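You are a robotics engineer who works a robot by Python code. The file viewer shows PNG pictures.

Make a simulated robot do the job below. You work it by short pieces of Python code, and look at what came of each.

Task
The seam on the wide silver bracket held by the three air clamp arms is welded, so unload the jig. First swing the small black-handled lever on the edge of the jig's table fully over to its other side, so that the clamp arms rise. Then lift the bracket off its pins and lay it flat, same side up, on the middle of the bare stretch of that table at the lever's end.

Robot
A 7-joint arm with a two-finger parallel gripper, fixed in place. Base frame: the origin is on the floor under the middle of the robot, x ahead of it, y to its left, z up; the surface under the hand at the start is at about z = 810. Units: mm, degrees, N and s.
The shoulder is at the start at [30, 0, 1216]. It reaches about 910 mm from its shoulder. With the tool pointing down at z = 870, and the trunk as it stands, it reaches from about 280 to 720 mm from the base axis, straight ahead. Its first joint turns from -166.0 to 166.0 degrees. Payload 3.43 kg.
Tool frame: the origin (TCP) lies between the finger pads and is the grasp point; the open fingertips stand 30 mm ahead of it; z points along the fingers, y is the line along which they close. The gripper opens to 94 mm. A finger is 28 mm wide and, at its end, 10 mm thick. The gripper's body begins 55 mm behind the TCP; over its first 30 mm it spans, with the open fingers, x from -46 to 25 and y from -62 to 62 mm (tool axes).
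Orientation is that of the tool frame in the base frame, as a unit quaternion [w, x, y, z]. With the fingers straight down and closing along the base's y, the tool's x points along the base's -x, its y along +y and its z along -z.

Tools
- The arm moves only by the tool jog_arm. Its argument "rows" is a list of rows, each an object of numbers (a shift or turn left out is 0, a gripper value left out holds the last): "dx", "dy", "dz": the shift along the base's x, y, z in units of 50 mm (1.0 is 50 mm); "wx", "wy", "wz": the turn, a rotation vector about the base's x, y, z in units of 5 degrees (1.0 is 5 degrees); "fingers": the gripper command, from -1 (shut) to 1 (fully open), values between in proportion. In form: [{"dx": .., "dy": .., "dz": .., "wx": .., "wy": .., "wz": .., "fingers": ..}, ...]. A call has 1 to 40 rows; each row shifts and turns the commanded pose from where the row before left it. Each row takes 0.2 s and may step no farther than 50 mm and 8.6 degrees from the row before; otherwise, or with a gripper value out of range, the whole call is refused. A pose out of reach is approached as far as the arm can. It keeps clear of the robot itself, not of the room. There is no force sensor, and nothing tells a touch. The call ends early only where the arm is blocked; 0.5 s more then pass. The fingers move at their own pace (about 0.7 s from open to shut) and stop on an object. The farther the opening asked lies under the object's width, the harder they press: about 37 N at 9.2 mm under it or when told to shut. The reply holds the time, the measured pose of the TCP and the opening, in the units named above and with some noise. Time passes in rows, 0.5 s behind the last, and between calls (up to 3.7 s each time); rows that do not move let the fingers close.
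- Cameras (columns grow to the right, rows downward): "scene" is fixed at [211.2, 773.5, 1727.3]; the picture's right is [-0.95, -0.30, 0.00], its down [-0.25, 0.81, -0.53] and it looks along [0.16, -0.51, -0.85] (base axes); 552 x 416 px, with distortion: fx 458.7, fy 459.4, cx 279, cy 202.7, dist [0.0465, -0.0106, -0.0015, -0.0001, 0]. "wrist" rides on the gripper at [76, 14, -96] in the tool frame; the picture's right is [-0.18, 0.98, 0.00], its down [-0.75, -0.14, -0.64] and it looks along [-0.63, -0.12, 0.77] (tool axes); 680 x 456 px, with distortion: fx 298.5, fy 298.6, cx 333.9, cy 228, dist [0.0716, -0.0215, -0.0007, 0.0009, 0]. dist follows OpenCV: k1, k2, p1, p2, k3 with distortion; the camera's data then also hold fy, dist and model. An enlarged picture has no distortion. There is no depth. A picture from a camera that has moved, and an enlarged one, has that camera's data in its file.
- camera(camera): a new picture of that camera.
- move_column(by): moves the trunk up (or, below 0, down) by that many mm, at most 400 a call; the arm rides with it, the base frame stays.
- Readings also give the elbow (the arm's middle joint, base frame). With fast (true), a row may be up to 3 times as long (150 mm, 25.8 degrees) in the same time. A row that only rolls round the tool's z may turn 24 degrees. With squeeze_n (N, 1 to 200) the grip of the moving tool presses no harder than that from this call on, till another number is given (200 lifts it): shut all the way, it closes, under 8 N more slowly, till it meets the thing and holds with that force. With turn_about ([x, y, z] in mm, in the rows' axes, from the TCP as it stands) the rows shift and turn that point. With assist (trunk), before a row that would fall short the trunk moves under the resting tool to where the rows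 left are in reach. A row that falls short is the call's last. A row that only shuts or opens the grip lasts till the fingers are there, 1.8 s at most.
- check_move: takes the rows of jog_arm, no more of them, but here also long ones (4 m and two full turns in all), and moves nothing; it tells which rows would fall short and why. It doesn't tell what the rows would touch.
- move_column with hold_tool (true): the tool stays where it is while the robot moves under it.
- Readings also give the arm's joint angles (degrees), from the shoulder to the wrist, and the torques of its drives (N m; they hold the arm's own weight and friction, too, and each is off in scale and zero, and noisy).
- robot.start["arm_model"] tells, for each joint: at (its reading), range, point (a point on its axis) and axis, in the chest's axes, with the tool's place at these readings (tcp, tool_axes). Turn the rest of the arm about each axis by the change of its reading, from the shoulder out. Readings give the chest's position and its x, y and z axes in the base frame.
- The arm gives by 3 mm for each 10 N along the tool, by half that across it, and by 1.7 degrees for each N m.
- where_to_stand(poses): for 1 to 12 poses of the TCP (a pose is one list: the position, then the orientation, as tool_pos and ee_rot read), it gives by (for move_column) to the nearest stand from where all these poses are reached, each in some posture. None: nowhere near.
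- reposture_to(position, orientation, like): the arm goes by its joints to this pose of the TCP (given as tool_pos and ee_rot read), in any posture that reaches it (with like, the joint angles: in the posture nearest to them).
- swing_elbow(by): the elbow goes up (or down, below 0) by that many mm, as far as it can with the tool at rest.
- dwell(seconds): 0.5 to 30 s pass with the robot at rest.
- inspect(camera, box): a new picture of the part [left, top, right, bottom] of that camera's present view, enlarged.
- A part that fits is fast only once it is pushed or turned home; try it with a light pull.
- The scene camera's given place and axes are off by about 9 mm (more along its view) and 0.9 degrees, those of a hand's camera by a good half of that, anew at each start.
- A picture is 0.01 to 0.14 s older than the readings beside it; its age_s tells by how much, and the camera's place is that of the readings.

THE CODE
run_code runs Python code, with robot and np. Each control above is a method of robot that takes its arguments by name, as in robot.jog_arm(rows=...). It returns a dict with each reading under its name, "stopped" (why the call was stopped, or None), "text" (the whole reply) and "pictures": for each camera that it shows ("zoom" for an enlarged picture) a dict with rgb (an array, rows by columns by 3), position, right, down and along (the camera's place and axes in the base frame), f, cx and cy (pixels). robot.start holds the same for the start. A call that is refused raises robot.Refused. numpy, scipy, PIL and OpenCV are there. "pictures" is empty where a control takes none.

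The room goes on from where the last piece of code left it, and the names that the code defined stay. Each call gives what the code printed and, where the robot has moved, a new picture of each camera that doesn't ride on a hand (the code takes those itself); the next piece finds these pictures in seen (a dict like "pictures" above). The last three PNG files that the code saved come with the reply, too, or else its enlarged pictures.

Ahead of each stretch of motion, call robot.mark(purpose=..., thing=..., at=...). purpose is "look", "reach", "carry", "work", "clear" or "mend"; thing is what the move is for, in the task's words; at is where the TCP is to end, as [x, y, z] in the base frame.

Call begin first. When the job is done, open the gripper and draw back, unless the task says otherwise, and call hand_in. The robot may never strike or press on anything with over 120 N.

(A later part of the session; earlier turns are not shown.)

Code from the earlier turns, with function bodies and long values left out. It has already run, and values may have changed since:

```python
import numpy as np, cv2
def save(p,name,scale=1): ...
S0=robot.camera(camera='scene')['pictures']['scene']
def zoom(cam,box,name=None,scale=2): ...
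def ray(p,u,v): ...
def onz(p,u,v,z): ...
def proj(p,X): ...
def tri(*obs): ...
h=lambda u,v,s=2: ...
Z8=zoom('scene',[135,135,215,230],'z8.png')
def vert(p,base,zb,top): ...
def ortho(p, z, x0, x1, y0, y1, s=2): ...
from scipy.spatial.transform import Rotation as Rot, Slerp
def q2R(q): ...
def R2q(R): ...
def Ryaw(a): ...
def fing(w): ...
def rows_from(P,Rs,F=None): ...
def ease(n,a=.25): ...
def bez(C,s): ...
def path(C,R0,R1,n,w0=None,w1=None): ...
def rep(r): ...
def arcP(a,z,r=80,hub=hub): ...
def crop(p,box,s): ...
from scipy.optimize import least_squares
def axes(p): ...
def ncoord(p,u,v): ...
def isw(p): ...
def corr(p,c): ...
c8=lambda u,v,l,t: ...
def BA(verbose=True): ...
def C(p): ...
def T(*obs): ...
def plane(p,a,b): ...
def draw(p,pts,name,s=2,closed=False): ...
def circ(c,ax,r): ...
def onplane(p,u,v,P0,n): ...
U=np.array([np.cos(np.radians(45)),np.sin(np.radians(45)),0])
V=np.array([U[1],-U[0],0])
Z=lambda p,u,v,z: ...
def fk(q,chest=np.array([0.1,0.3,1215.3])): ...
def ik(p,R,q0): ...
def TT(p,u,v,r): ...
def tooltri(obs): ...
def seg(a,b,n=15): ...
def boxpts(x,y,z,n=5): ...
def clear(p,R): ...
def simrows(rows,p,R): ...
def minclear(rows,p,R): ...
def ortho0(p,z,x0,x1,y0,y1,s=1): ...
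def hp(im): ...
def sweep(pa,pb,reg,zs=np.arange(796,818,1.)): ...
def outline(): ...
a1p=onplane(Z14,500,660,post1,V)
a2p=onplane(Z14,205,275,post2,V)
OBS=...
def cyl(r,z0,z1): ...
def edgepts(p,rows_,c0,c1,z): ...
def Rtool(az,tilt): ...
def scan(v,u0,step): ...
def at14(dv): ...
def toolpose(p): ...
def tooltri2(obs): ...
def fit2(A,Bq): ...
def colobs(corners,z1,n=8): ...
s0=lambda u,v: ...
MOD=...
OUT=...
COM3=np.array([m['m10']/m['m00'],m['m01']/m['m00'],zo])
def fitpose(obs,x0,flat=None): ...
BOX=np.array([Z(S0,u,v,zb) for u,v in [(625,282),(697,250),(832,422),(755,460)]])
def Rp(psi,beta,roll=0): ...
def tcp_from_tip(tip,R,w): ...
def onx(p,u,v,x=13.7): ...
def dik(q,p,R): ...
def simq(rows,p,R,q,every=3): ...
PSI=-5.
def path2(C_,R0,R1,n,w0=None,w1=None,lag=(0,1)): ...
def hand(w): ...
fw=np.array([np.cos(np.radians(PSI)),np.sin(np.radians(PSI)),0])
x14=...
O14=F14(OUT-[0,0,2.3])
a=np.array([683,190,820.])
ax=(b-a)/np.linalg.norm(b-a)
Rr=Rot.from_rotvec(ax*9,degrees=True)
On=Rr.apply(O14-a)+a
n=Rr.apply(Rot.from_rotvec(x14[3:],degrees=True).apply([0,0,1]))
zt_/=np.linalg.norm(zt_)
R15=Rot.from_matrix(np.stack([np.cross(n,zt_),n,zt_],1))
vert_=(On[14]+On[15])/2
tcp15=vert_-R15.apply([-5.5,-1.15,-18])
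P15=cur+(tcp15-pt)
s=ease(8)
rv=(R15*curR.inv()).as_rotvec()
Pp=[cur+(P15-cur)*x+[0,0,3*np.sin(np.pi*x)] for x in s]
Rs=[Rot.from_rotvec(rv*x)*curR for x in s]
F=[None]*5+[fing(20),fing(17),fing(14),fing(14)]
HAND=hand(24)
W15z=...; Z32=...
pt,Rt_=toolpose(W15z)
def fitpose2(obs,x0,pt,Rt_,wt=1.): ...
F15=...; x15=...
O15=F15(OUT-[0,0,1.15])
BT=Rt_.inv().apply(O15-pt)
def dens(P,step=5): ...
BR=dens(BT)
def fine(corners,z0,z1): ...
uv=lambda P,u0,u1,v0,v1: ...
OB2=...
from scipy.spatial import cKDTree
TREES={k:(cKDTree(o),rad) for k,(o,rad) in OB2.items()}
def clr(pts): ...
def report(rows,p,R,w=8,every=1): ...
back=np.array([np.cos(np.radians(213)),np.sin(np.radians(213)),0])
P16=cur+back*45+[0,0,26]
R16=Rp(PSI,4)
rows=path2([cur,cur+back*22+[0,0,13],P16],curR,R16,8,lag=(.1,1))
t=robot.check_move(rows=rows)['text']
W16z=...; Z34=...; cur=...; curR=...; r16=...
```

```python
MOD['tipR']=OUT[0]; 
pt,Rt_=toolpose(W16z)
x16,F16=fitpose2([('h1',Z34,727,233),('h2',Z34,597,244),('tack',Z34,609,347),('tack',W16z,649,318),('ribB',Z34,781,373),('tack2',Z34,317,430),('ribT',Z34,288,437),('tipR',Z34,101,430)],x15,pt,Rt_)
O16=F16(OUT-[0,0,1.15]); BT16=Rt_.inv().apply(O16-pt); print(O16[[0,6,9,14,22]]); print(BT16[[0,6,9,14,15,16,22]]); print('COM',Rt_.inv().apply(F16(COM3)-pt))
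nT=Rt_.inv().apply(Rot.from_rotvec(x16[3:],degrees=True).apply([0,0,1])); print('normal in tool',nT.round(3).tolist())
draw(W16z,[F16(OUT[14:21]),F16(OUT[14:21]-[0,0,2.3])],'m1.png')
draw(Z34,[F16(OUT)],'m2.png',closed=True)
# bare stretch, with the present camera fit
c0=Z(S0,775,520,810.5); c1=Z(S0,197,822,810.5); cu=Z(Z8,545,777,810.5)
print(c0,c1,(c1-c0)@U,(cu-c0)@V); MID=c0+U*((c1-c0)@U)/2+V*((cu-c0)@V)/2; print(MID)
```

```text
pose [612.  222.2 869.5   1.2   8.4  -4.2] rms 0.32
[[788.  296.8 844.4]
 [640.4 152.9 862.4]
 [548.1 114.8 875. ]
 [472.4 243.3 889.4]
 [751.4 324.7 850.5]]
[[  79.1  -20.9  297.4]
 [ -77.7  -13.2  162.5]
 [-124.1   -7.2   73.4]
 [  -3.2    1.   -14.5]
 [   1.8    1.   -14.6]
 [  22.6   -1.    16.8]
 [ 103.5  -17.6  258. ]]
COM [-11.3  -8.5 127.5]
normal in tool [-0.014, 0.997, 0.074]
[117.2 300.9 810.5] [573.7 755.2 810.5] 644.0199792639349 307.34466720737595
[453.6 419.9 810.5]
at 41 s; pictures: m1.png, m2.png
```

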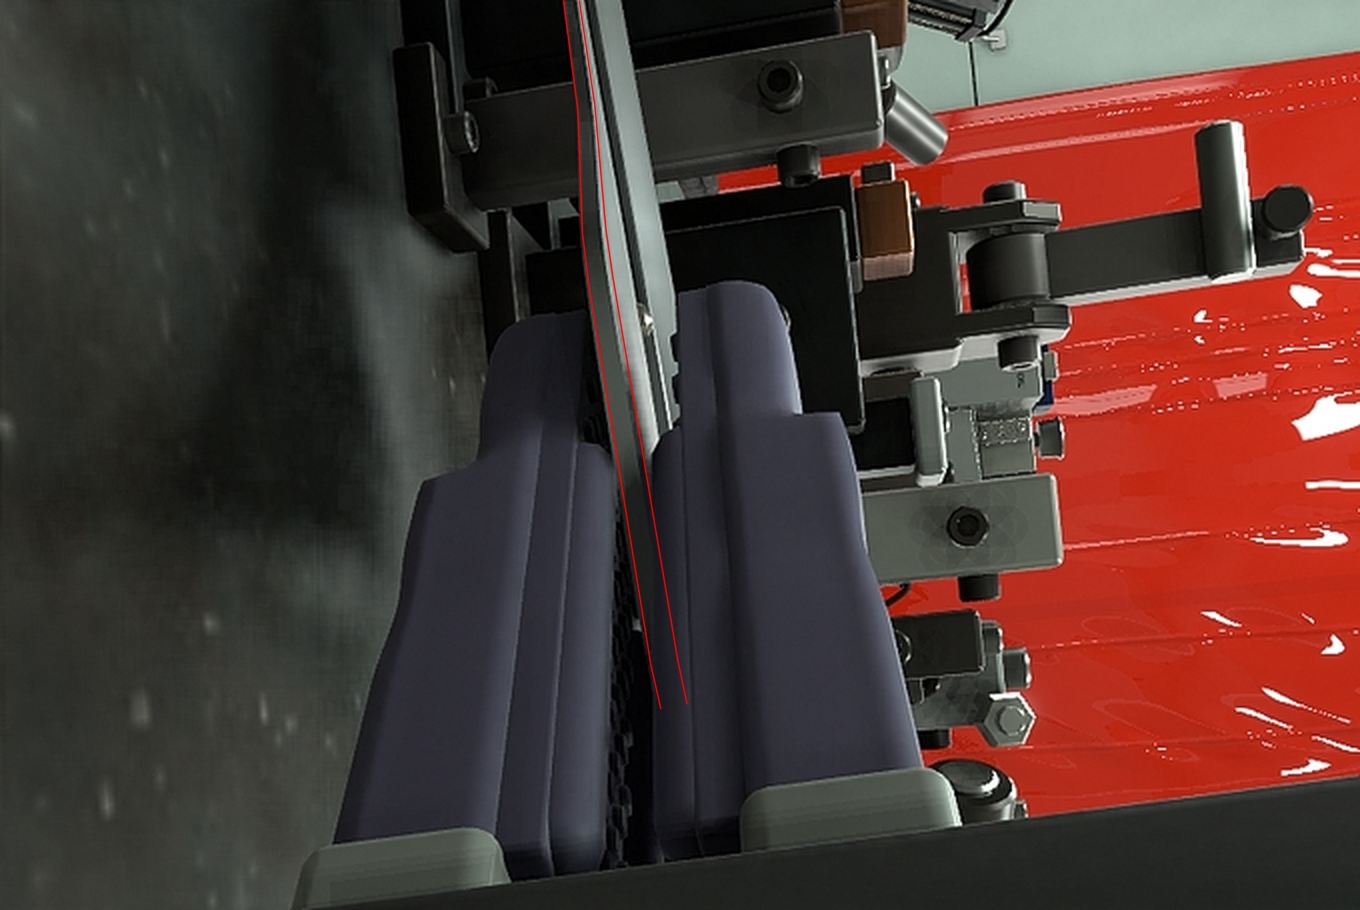

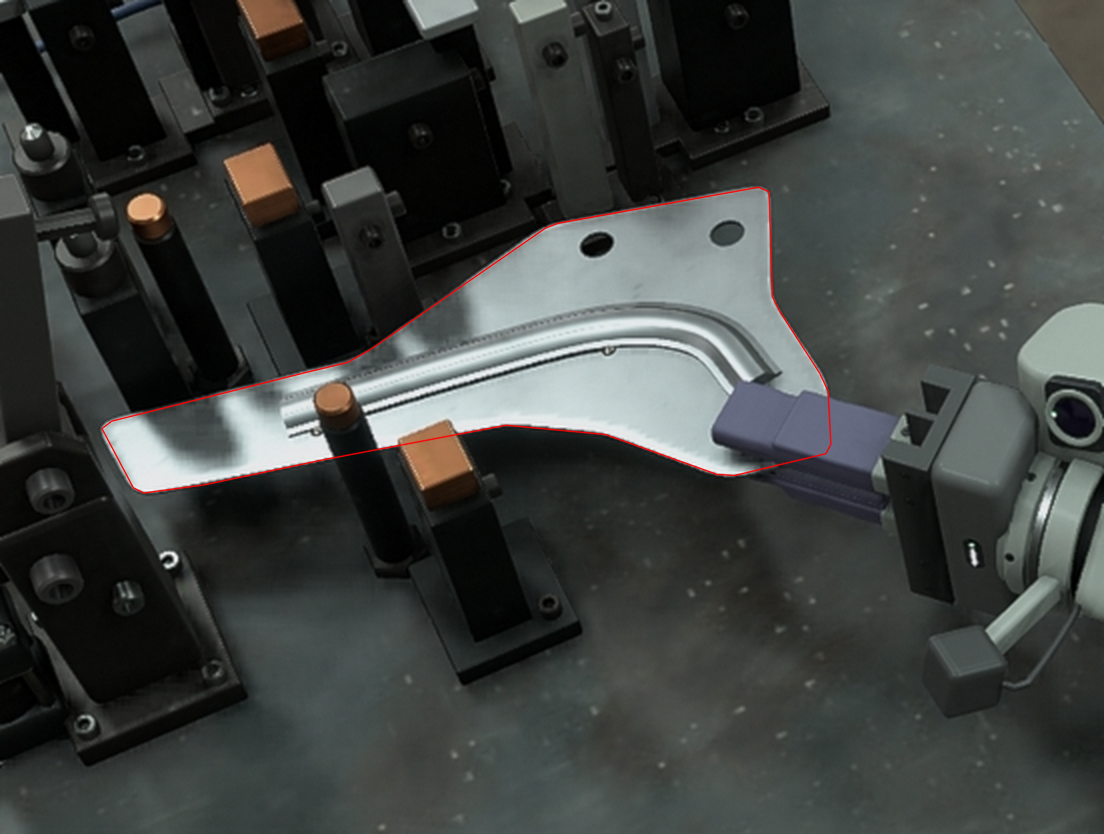

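```python
ZTAB=810.8
# model (mid-plane) in its own frame, flat
MP=OUT-COM3; MP[:,2]=0
rect=cv2.minAreaRect(MP[:,:2].astype('f4')); ctr=np.r_[np.array(rect[0])/2,0]; print(rect)
YAWF=11.   # turn against its first pose: long side then about 39 deg, nearly along the stretch
Rf=Rot.from_euler('z',YAWF,degrees=True); tf_=np.r_[MID[:2],ZTAB+1.15]-Rf.apply(ctr)
FLAT=Rf.apply(MP)+tf_
print('u',((FLAT-c0)@U).min(),((FLAT-c0)@U).max(),'v',((FLAT-c0)@V).min(),((FLAT-c0)@V).max(),'COM',tf_)
ha,hb=FLAT[6],FLAT[1]; hax=(hb-ha)/np.linalg.norm(hb-ha)
def kabsch(A,Bq):
    R=Rot.align_vectors(Bq-Bq.mean(0),A-A.mean(0))[0]; return R,Bq.mean(0)-R.apply(A.mean(0))
def tilted(ang): return Rot.from_rotvec(hax*ang,degrees=True).apply(FLAT-ha)+ha
BTm=BT16*0.6+0.4*(BT+[1.5,0,1.5])
TIL=tilted(18); RS,PS=kabsch(BTm,TIL); print(TIL[[0,6,9,14,22]],PS,RS.as_matrix().round(2))
BR=dens(BT16)
from scipy.interpolate import CubicSpline, PchipInterpolator
WPs=np.array([cur,[470,236,925],[445,228,958],[400,258,966],[355,325,962],[PS[0]+8,PS[1]-18,925],PS])
Rw=[curR,Rp(PSI,1),Rp(PSI,-3),Rp(PSI,-3),Rp(1,-3),Rp(8,3,-3*np.sign(1)) ,RS]
rS=(Rp(10,10).inv()*RS).as_rotvec(degrees=True); print('RS rel',rS)
Rw[5]=Rp(8,3,rS[2]*.35)
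d_=np.r_[0,np.cumsum(np.linalg.norm(np.diff(WPs,axis=0),axis=1))]; d_/=d_[-1]
rvs=np.array([(R*curR.inv()).as_rotvec() for R in Rw])
s=ease(24,.3); Pp=CubicSpline(d_,WPs,bc_type='natural')(s); Rs=[Rot.from_rotvec(v_)*curR for v_ in PchipInterpolator(d_,rvs)(s)]
rows=rows_from(Pp,Rs); report(rows,cur,curR)
t=robot.check_move(rows=rows)['text']; print(t)
q=simq(rows,cur,curR,np.array(r16['joint angles']),4)
```

```text
((30.235206604003906, 19.365921020507812), (314.11627197265625, 159.96408081054688), 27.65557098388672)
u 188.7389936505305 495.39986368953134 v 60.62521080015759 228.89077216697476 COM [440.6 407.5 811.9]
[[593.  525.8 812.5]
 [486.7 348.2 811.9]
 [408.2 286.2 823.3]
 [306.6 386.5 868.4]
 [551.8 541.8 826.6]] [320.4 391.6 865.6] [[-0.1  0.2  1. ]
 [ 1.  -0.2  0.2]
 [ 0.2  1.  -0.2]]
RS rel [ 1.   1.  11.5]
0 [487.1 244.4 887.6] br low 847.0 [('pin1', 8), ('post1', 10), ('tw2', 12)] | hand low 829.0 [('box', 16)]
1 [484.8 243.4 892.9] br low 854.0 [('pin1', 8), ('post1', 10), ('tw2', 15)] | hand low 834.0 [('box', 16)]
2 [481.1 241.8 901.5] br low 865.0 [('pin1', 9), ('post1', 10), ('tw2', 18)] | hand low 840.0 [('box', 16)]
3 [475.9 239.3 913. ] br low 882.0 [('post1', 10), ('pin1', 10), ('tw1', 23)] | hand low 849.0 [('box', 18)]
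4 [468.9 235.4 927. ] br low 902.0 [('post1', 11), ('pin1', 11), ('tw1', 24)] | hand low 860.0 [('box', 19)]
5 [459.8 230.3 942.5] br low 928.0 [('post1', 14), ('pin1', 14), ('tw1', 27)] | hand low 867.0 [('box', 19)]
6 [448.  227.8 955.8] br low 950.0 [('post1', 26), ('tw1', 30), ('pin1', 31)] | hand low 873.0 [('box', 21)]
7 [433.4 231.8 963.3] br low 958.0 [('post1', 29), ('tw1', 31), ('blk1', 39)] | hand low 880.0 [('box', 26)]
8 [417.5 242.1 965.8] br low 960.0 [('post1', 31), ('tw1', 34), ('blk1', 36)] | hand low 882.0 [('box', 27)]
9 [402.1 255.9 966. ] br low 961.0 [('tw1', 33), ('post1', 35), ('blk1', 36)] | hand low 883.0 [('box', 30)]
10 [388.8 270.8 966.3] br low 961.0 [('post1', 30), ('tw1', 30), ('blk1', 36)] | hand low 883.0 [('box', 34)]
11 [377.6 286.1 966.8] br low 961.0 [('tw1', 23), ('blk1', 35), ('post1', 37)] | hand low 883.0 [('box', 37)]
12 [367.9 301.8 966.3] br low 961.0 [('tw1', 21), ('blk1', 35), ('arm1', 47)] | hand low 883.0 [('box', 42)]
13 [359.1 317.5 964. ] br low 959.0 [('blk1', 36), ('tw1', 40), ('arm1', 61)] | hand low 881.0 [('box', 44)]
14 [350.4 333.3 958.9] br low 953.0 [('blk1', 46), ('tw1', 65), ('arm1', 81)] | hand low 876.0 [('box', 46)]
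15 [342.  348.5 950.6] br low 938.0 [('blk1', 56), ('tw1', 92), ('arm1', 107)] | hand low 875.0 [('box', 49)]
16 [334.5 362.1 939.4] br low 918.0 [('blk1', 69), ('tw1', 119), ('post1', 133)] | hand low 872.0 [('box', 50)]
17 [328.6 373.1 925.8] br low 895.0 [('blk1', 80), ('tw1', 139), ('post1', 144)] | hand low 864.0 [('box', 50)]
18 [324.9 380.6 910.9] br low 873.0 [('blk1', 87), ('post1', 152), ('tw1', 153)] | hand low 856.0 [('box', 41)]
19 [322.7 385.3 896.3] br low 851.0 [('blk1', 93), ('post1', 157), ('tw1', 162)] | hand low 847.0 [('box', 32)]
20 [321.5 388.3 883.6] br low 831.0 [('blk1', 97), ('post1', 161), ('tw1', 169)] | hand low 838.0 [('box', 27)]
21 [320.9 390.2 873.8] br low 817.0 [('blk1', 99), ('post1', 164), ('tw1', 174)] | hand low 829.0 [('box', 25)]
22 [320.5 391.3 867.7] br low 807.0 [('blk1', 101), ('post1', 166), ('tw1', 176)] | hand low 824.0 [('box', 25)]
23 [320.4 391.6 865.6] br low 804.0 [('blk1', 102), ('post1', 167), ('tw1', 177)] | hand low 822.0 [('box', 25)]
every row is in reach
0 [487.1 244.4 887.6] [-94.6 103.3 -47.6 106.2  82.1 -36.3 120. ] 0.0 elbow [  29.6  349.8 1106.9] wrist [283.3 262.2 901.5]
4 [468.9 235.4 927. ] [-98.5 100.8 -48.3 113.3  81.  -37.7 122.7] 0.0 elbow [   5.7  353.4 1122.6] wrist [264.7 253.2 929.9]
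8 [417.5 242.1 965.8] [-106.5   96.2  -46.4  121.    87.9  -40.5  118.2] 0.0 elbow [ -46.2  352.3 1150.6] wrist [213.6 259.9 955.1]
12 [367.9 301.8 966.3] [-112.5   91.1  -43.3  118.3   96.6  -44.2  106.3] 0.0 elbow [ -85.6  345.8 1181.1] wrist [163.3 307.6 955.6]
16 [334.5 362.1 939.4] [-116.1   90.9  -41.7  113.5   94.4  -43.8  107.4] 0.0 elbow [-107.6  337.8 1181.8] wrist [130.8 339.3 942.2]
20 [321.5 388.3 883.6] [-115.2   93.2  -39.2  108.1   90.6  -39.7  115.9] 0.0 elbow [-102.6  337.8 1165.9] wrist [122.1 351.9 913.7]
23 [320.4 391.6 865.6] [-114.5   94.2  -38.5  106.5   89.   -38.2  119.6] 0.0 elbow [ -98.4  338.4 1159.6] wrist [122.8 353.  904.5]
at 41 s; pictures: scene
```

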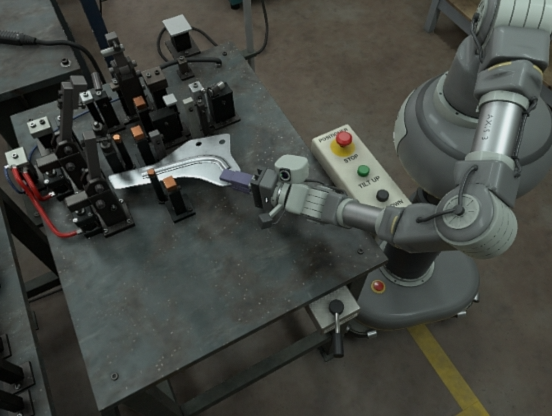

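```python
robot.mark(purpose='carry',thing='wide silver bracket',at=PS.tolist())
r=robot.jog_arm(rows=rows); rep(r); r17=r; cur=PS.copy(); curR=RS
print(cur,(q2R(r['ee_rot'])*curR.inv()).as_rotvec(degrees=True))
W17=robot.camera(camera='wrist')['pictures']['wrist']; save(W17,'w17.png',2)
W17z=zoom('wrist',[230,80,450,290],'w17z.png')
Z35=zoom('scene',[100,170,350,360],'z35.png')
```

```text
{'stopped': None, 'time': 46.1, 'tool_pos': [319.4, 392.1, 867.0], 'ee_rot': [0.353, 0.546, 0.544, 0.531], 'width': 7.6, 'joint angles': [-114.9, 94.2, -38.7, 106.8, 89.2, -38.1, 119.5], 'joint torques': [-0.1, -22.65, -11.08, 4.72, 0.42, -2.28, -0.15], 'elbow': [-102.2, 338.0, 1159.8]}
[320.4 391.6 865.6] [-0.1 -0.2  0.2]
at 46 s; pictures: scene, w17.png, w17z.png, z35.png
```

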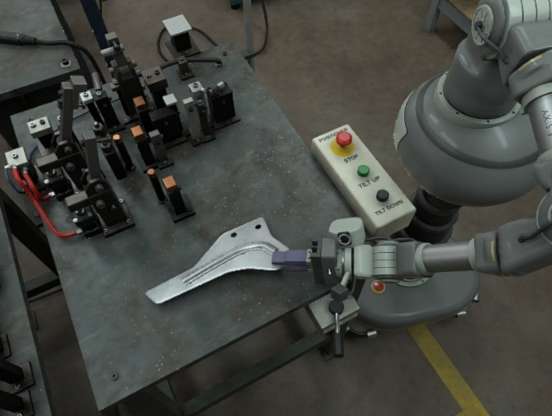

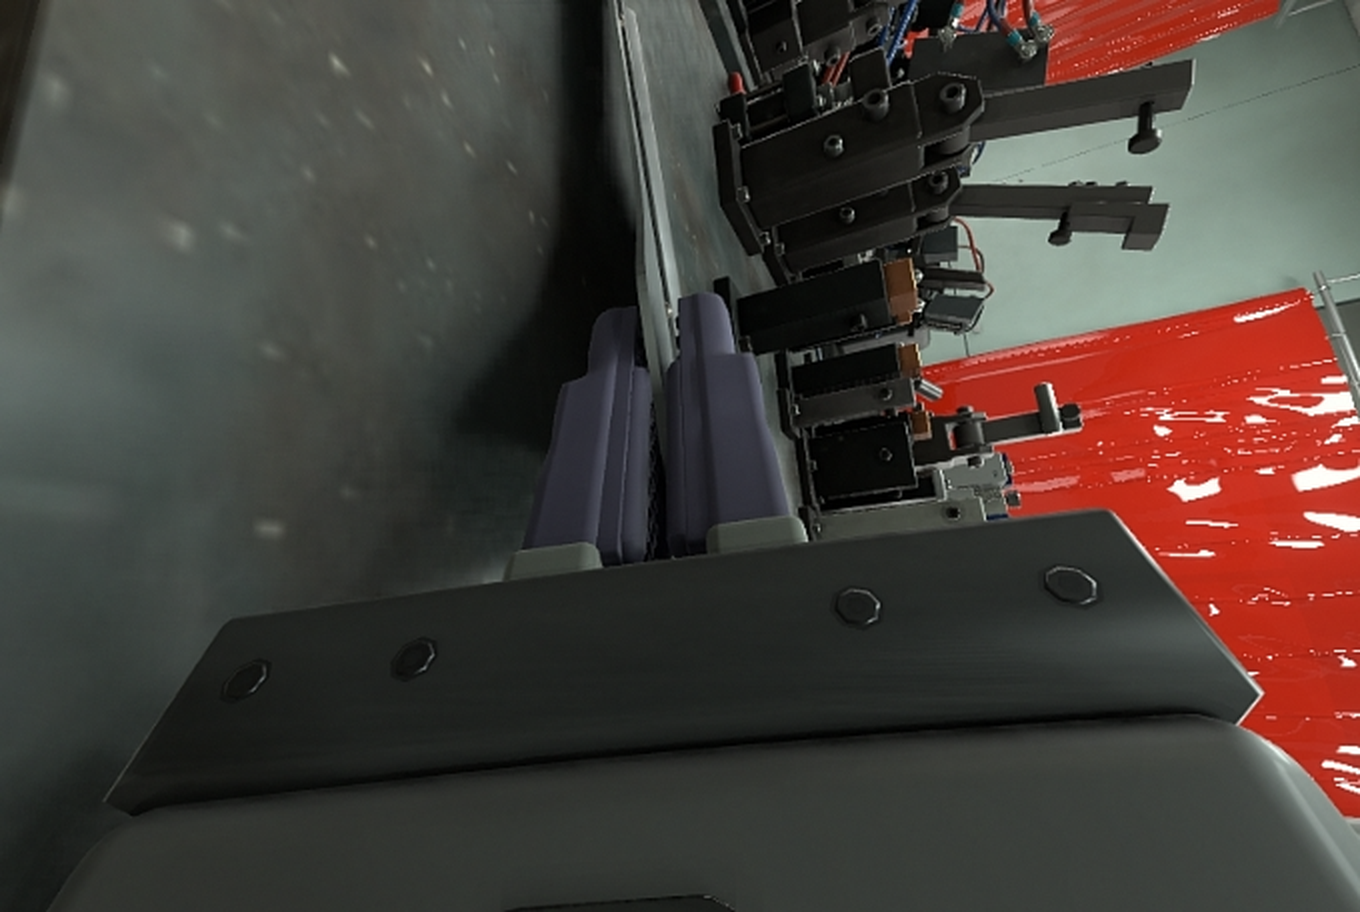

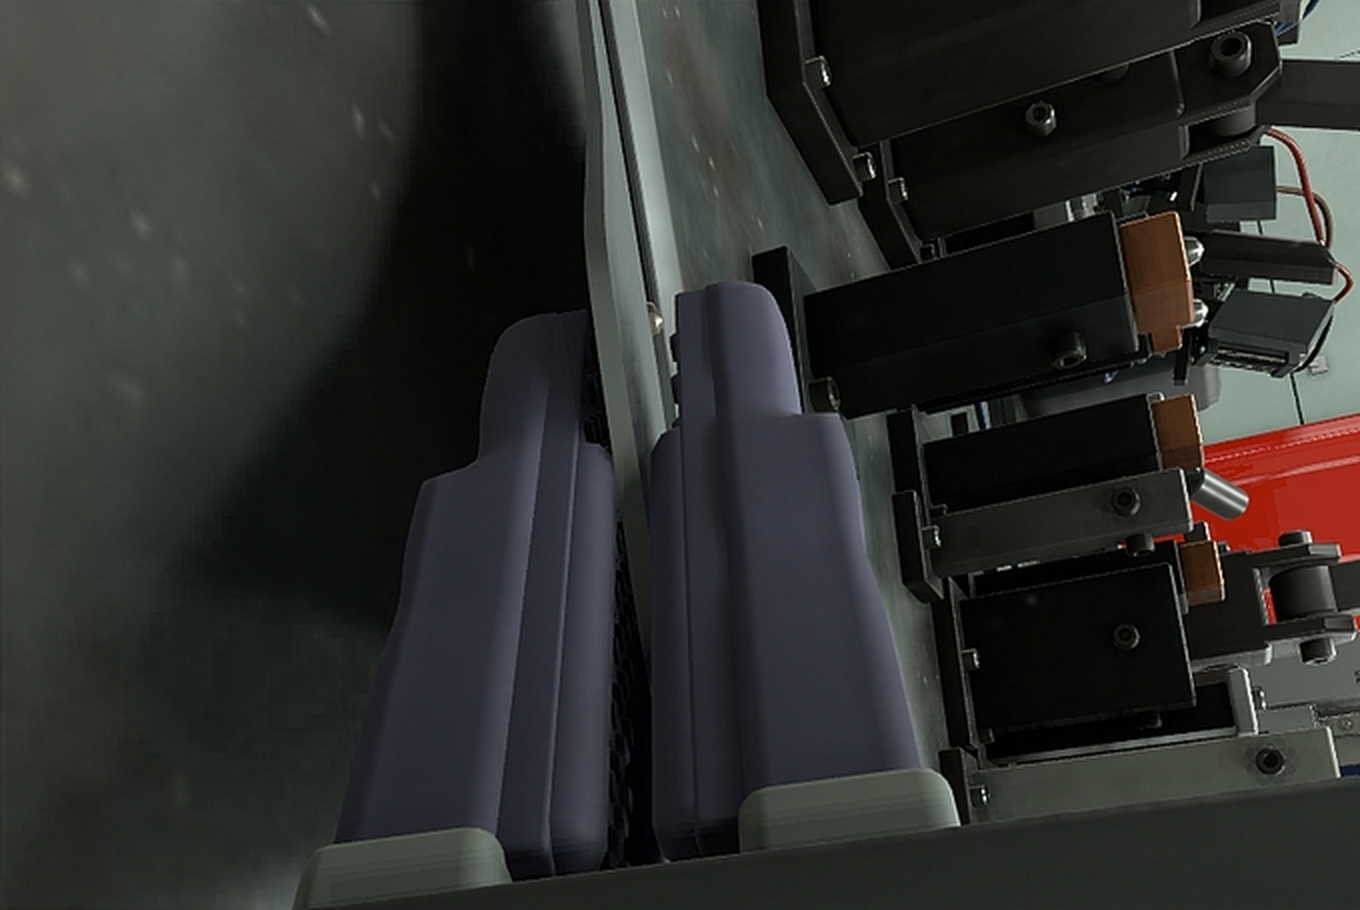

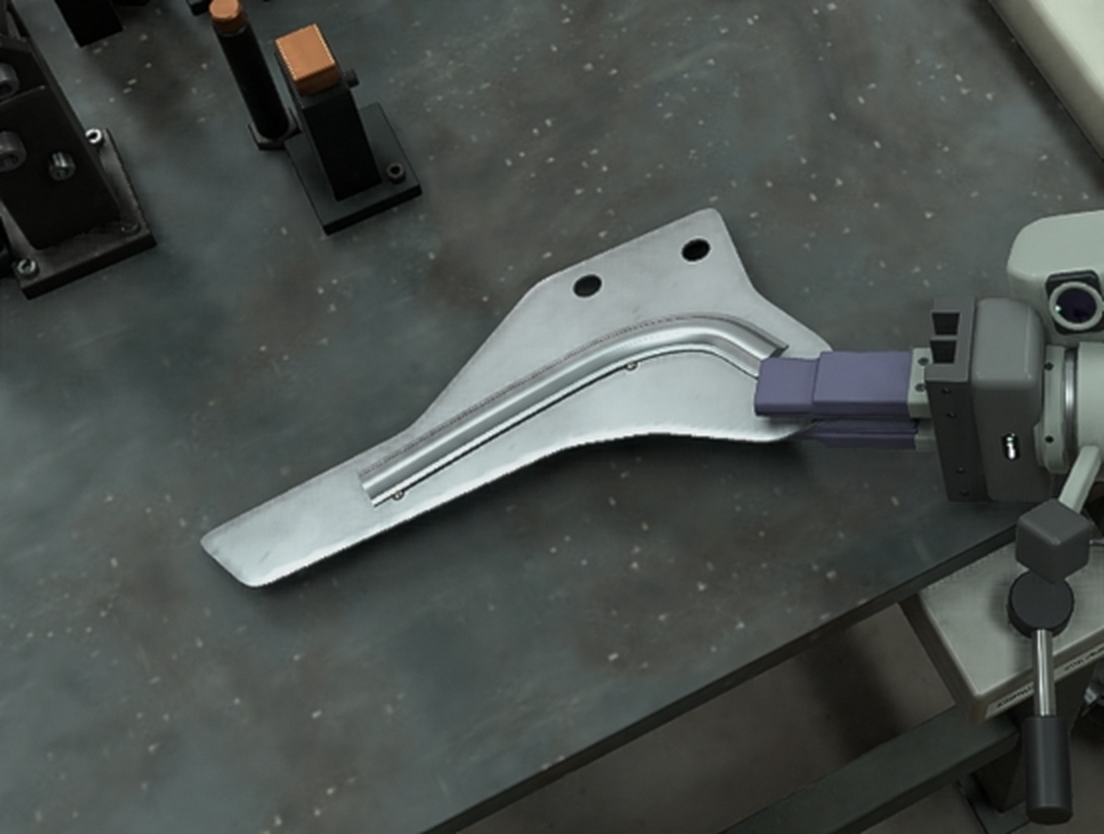

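```python
pt,Rt_=toolpose(W17z)
x17,F17=fitpose2([('h1',Z35,696,250),('h2',Z35,588,286),('tack',Z35,631,365),('tack',W17z,660,320),('ribB',Z35,789,349),('tack2',Z35,399,493),('ribT',Z35,374,505),('tipR',Z35,201,543)],np.r_[440,405,835,10,14,11],pt,Rt_)
O17=F17(OUT-[0,0,2.3]); print(O17[[0,1,6,9,14,22]], Rt_.inv().apply(O17[14:16]-pt), pt-cur)
ha,hb=O17[6].copy(),O17[1].copy(); hax=(hb-ha); hax[2]=0; hax/=np.linalg.norm(hax)
vx=(O17[14]+O17[15])/2
def vert_at(zv):
    A=np.linspace(0,-20,200); Vs=np.array([Rot.from_rotvec(hax*a_,degrees=True).apply(vx-hb)+hb for a_ in A]); return Vs[np.argmin(np.abs(Vs[:,2]-zv))]
xv=Rt_.inv().apply(vx-pt)[0]
WR=26; RE=Rp(11,23); off=cur-pt; off[2]=-1.0
e1=22; z1=ZTAB+10+e1*np.sin(np.radians(23))
PE=vert_at(z1)-RE.apply([xv,-WR/2,30-e1])+off
fw2=np.array([np.cos(np.radians(11)),np.sin(np.radians(11)),0])
PW=PE-fw2*30
s=ease(8,.3); rv=(RE*curR.inv()).as_rotvec()
Pp=[cur+(PE-cur)*x for x in s]; Rs=[Rot.from_rotvec(rv*min(1,x*1.1))*curR for x in s]
rows=[dict(fingers=fing(16))]+rows_from(Pp,Rs,[None,fing(21)]+[fing(WR)]*7)+path([PE,PW],RE,RE,5)
H=hand(WR); print(PE,[round(float((b_.apply(H)+a_)[:,2].min()),1) for a_,b_ in simrows(rows,cur,curR)], min(min(clr(b_.apply(H)+a_).values()) for a_,b_ in simrows(rows,cur,curR)))
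t=robot.check_move(rows=rows)['text']; print(t)
```

```text
pose [443.  406.  835.   10.2  15.1  10.6] rms 0.46
[[592.  525.5 808.5]
 [590.9 520.5 808. ]
 [485.2 348.3 811.3]
 [406.6 286.8 824.2]
 [305.8 388.  869.3]
 [551.  541.9 822.9]] [[ -2.6  -0.4 -14.9]
 [  2.4  -0.4 -14.8]] [-0.5  1.6  1.8]
[295.8 393.3 843.6] [821.7, 821.9, 822.3, 821.9, 821.5, 819.0, 815.2, 812.2, 811.1, 811.1, 811.1, 811.1, 811.1, 811.1] 19
every row is in reach
at 46 s; pictures: scene
```

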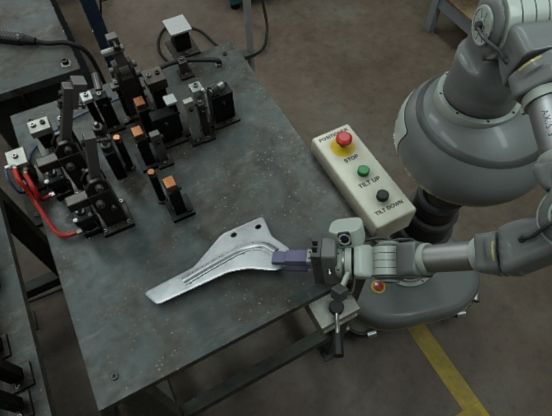

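```python
robot.mark(purpose='carry',thing='wide silver bracket',at=PW.tolist())
r=robot.jog_arm(rows=rows); rep(r); r18=r; cur=PW.copy(); curR=RE
W18=robot.camera(camera='wrist')['pictures']['wrist']; save(W18,'w18.png',2)
Z36=zoom('scene',[100,170,350,360],'z36.png')
```

```text
{'stopped': None, 'time': 50.2, 'tool_pos': [266.4, 388.2, 843.1], 'ee_rot': [0.351, 0.53, 0.645, 0.424], 'width': 25.8, 'joint angles': [-118.1, 89.1, -35.2, 110.5, 86.3, -29.7, 109.5], 'joint torques': [-0.36, -21.44, -7.72, 2.61, 0.26, -1.24, -0.11], 'elbow': [-121.9, 329.3, 1191.9]}
at 50 s; pictures: scene, w18.png, z36.png
```

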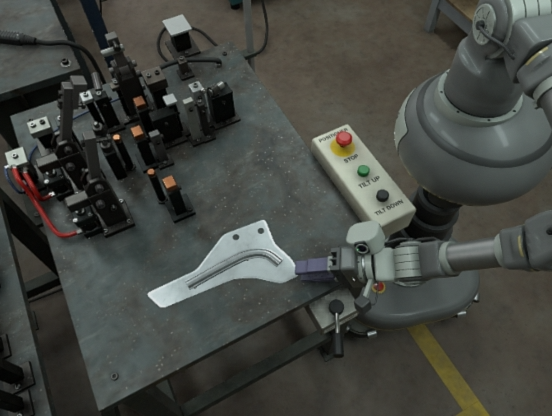

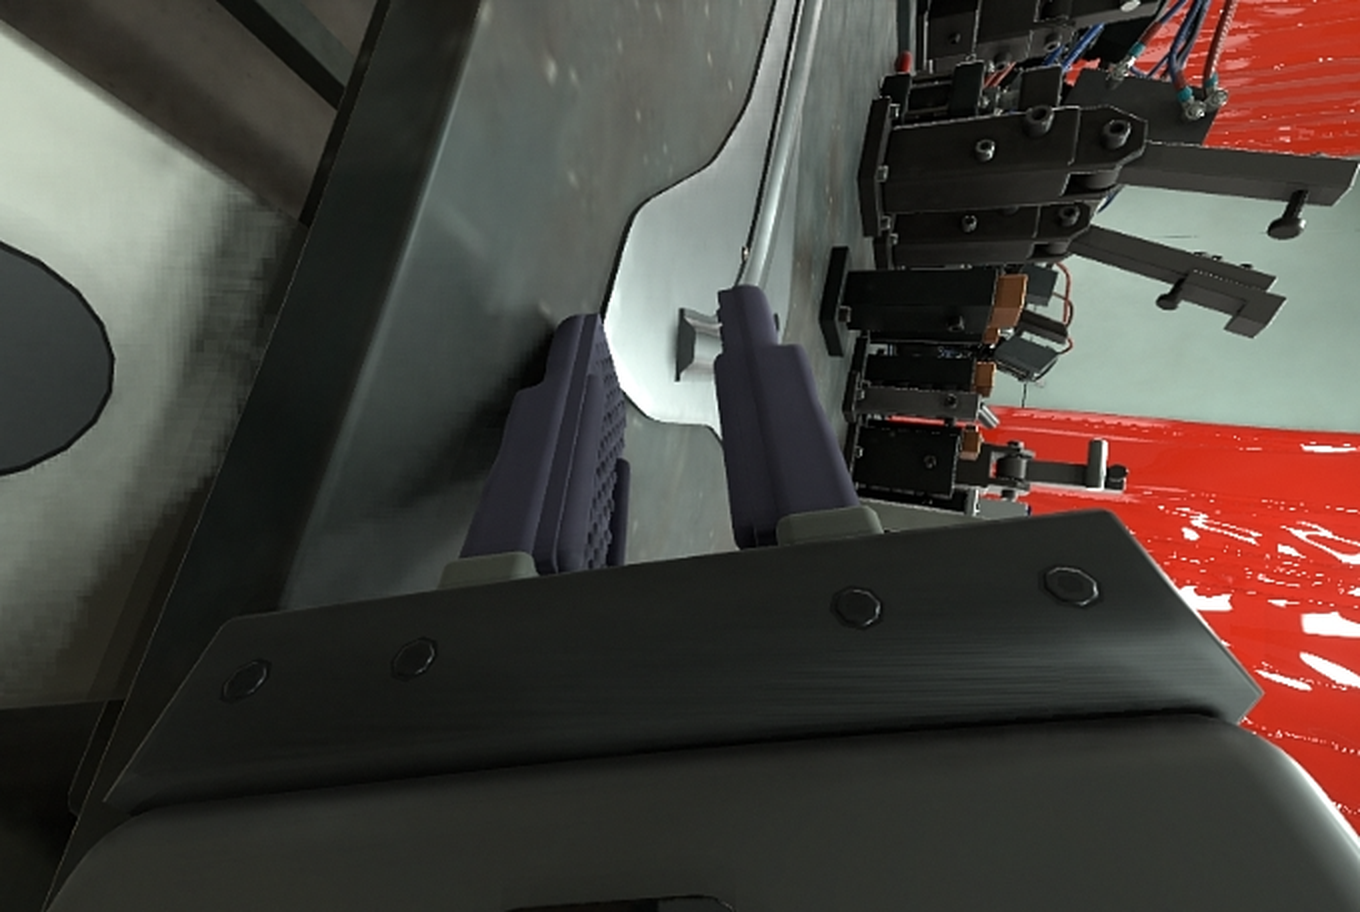

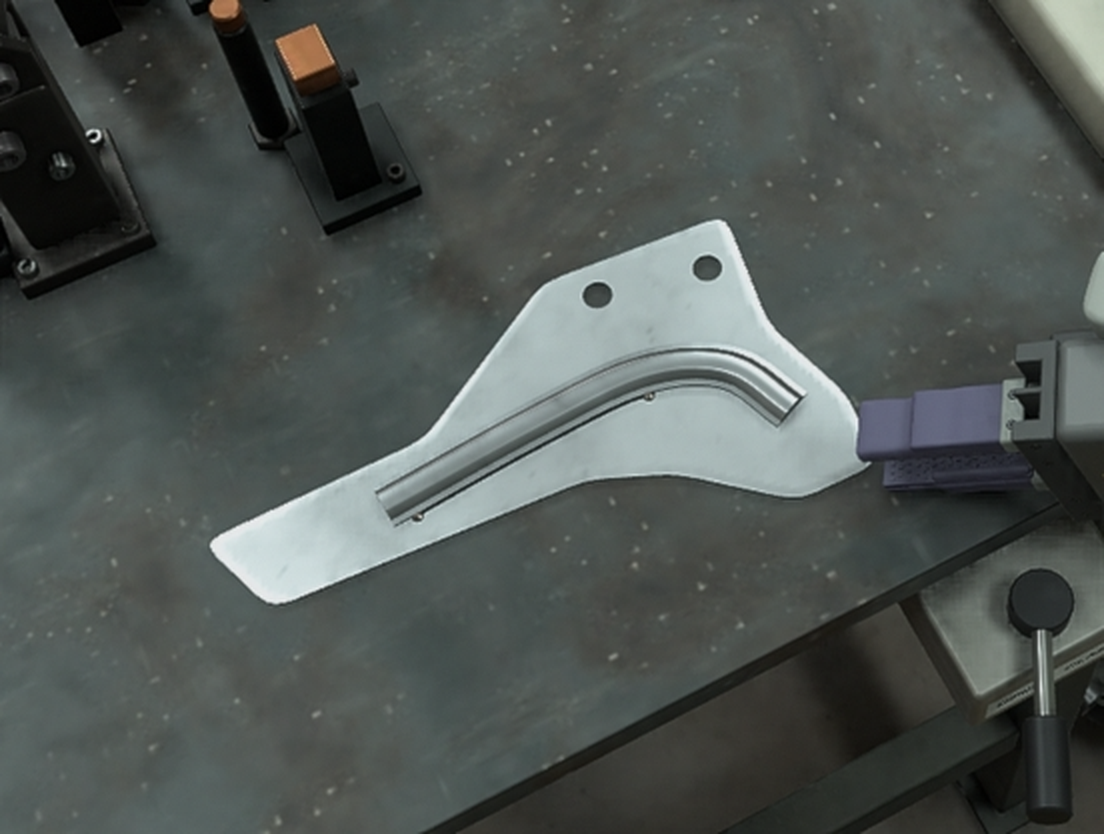

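```python
x18,F18=fitpose([('h1',Z36,707,268),('h2',Z36,597,295),('tack',Z36,650,396),('tack',W18,747,253),('ribA',Z36,779,426),('ribA',W18,683,308),('ribB',Z36,807,395),('ribB',W18,679,380),('tack2',Z36,419,516),('ribT',Z36,395,526),('tipR',Z36,210,546)],np.r_[440,405,813,0,0,11])
O18=F18(OUT); uu=(O18-c0)@U; vv=(O18-c0)@V
print('u',uu.min(),uu.max(),'v',vv.min(),vv.max(),'z',O18[:,2].min(),O18[:,2].max(),'box centre off',(uu.min()+uu.max())/2-322,(vv.min()+vv.max())/2-153.7,'COM off',x18[:2]-MID[:2])
PU=cur+[-10,-2,170]
s=ease(8,.3); Pp=bez([cur,cur+[-10,-2,40],PU],s)
rows=rows_from(Pp,[curR]*len(Pp),[None,None,None,None,fing(60),1.,1.,1.,1.])
t=robot.check_move(rows=rows)['text']; print(t,(Pp-cur)[:,2])
if 'every row' in t:
    robot.mark(purpose='clear',thing='wide silver bracket',at=PU.tolist())
    r=robot.jog_arm(rows=rows); rep(r); cur=PU.copy()
    SF=robot.camera(camera='scene')['pictures']['scene']; save(SF,'sf.png',2)
    Z37=zoom('scene',[295,275,395,365],'z37.png')
    Z38=zoom('scene',[0,20,300,330],'z38.png')
```

```text
pose [436.  406.7 812.2  -0.6   0.3  11.4] rms 0.4
u 184.52534191799245 491.72246833902284 v 58.74864806844417 226.3915559924755 z 810.1997558523375 813.6386985172566 box centre off 16.12390512850766 -11.129897969540139 COM off [-17.5 -13.3]
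every row is in reach [  0.    8.5  30.8  57.7  84.7 111.8 138.8 161.3 170. ]
{'stopped': None, 'time': 52.3, 'tool_pos': [256.2, 385.5, 1014.6], 'ee_rot': [0.351, 0.53, 0.644, 0.426], 'width': 94.0, 'joint angles': [-125.5, 65.1, -46.6, 128.5, 82.0, -26.0, 99.4], 'joint torques': [-0.25, -20.49, -8.65, 0.7, 0.13, -1.12, 0.0], 'elbow': [-143.7, 293.7, 1349.1]}
at 52 s; pictures: scene, sf.png, z37.png, z38.png
```

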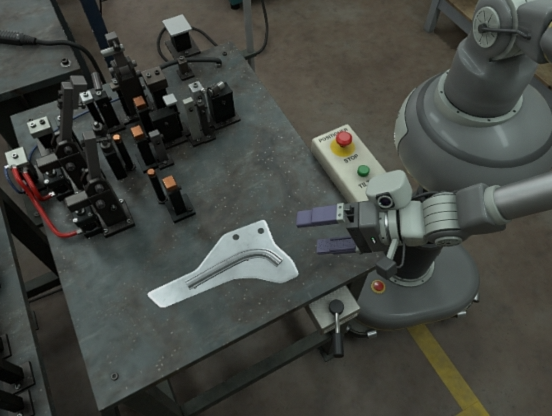

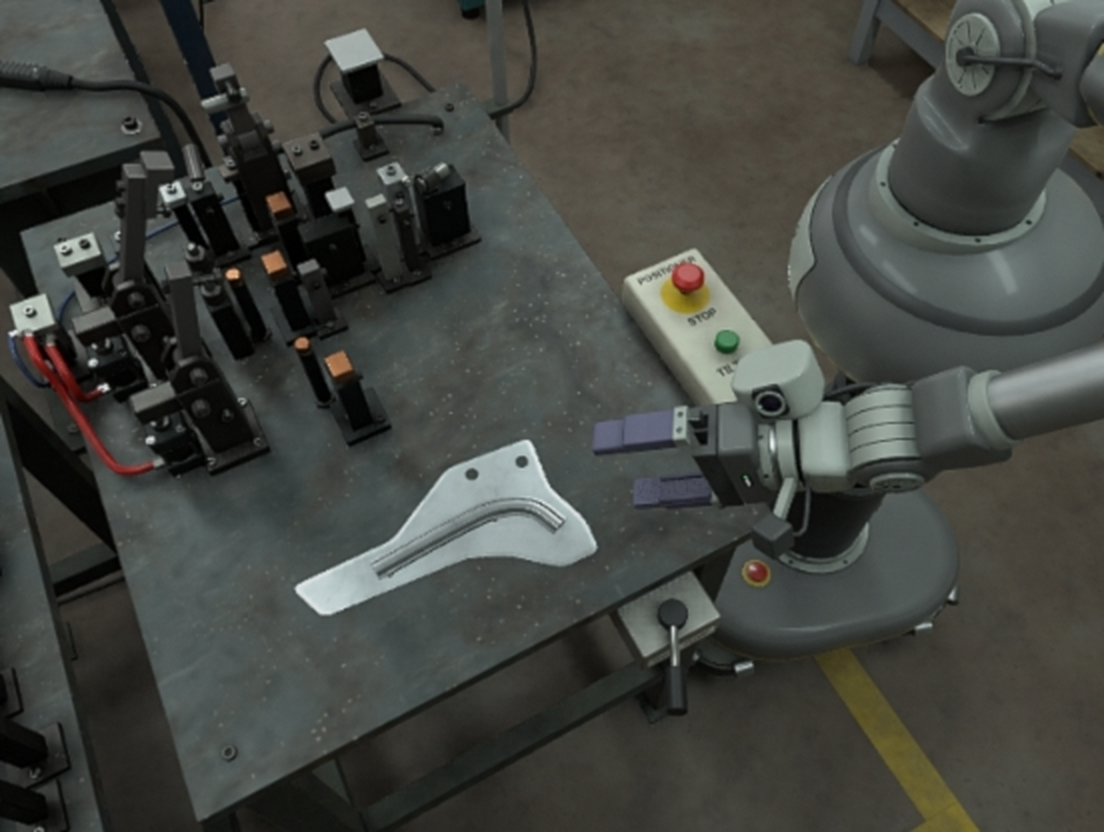

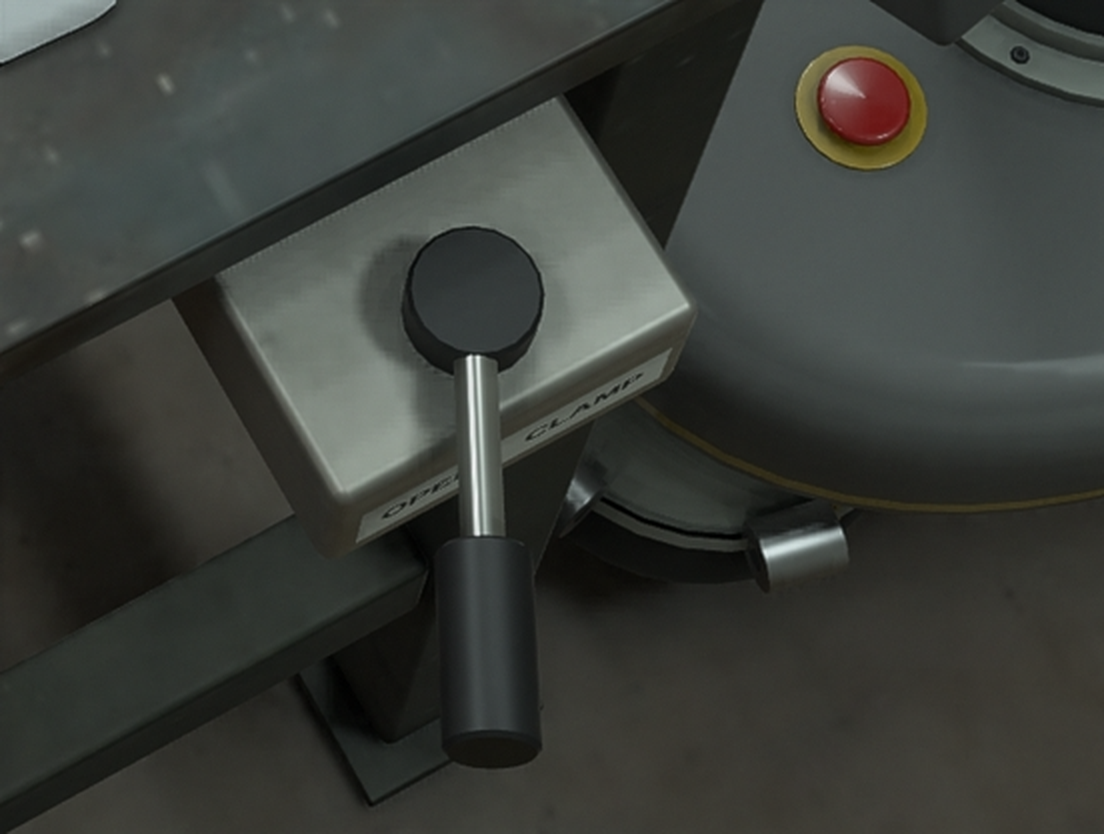

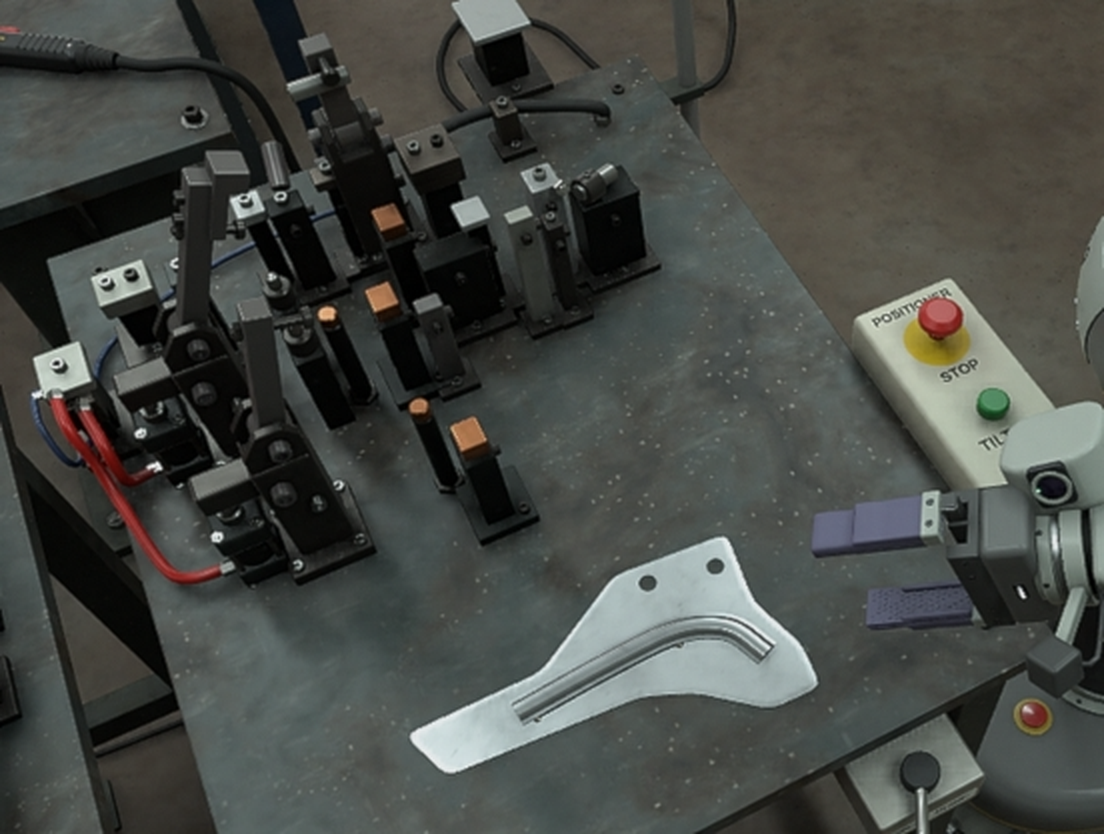

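Request:
hand_in()

```text
Handed in.
```

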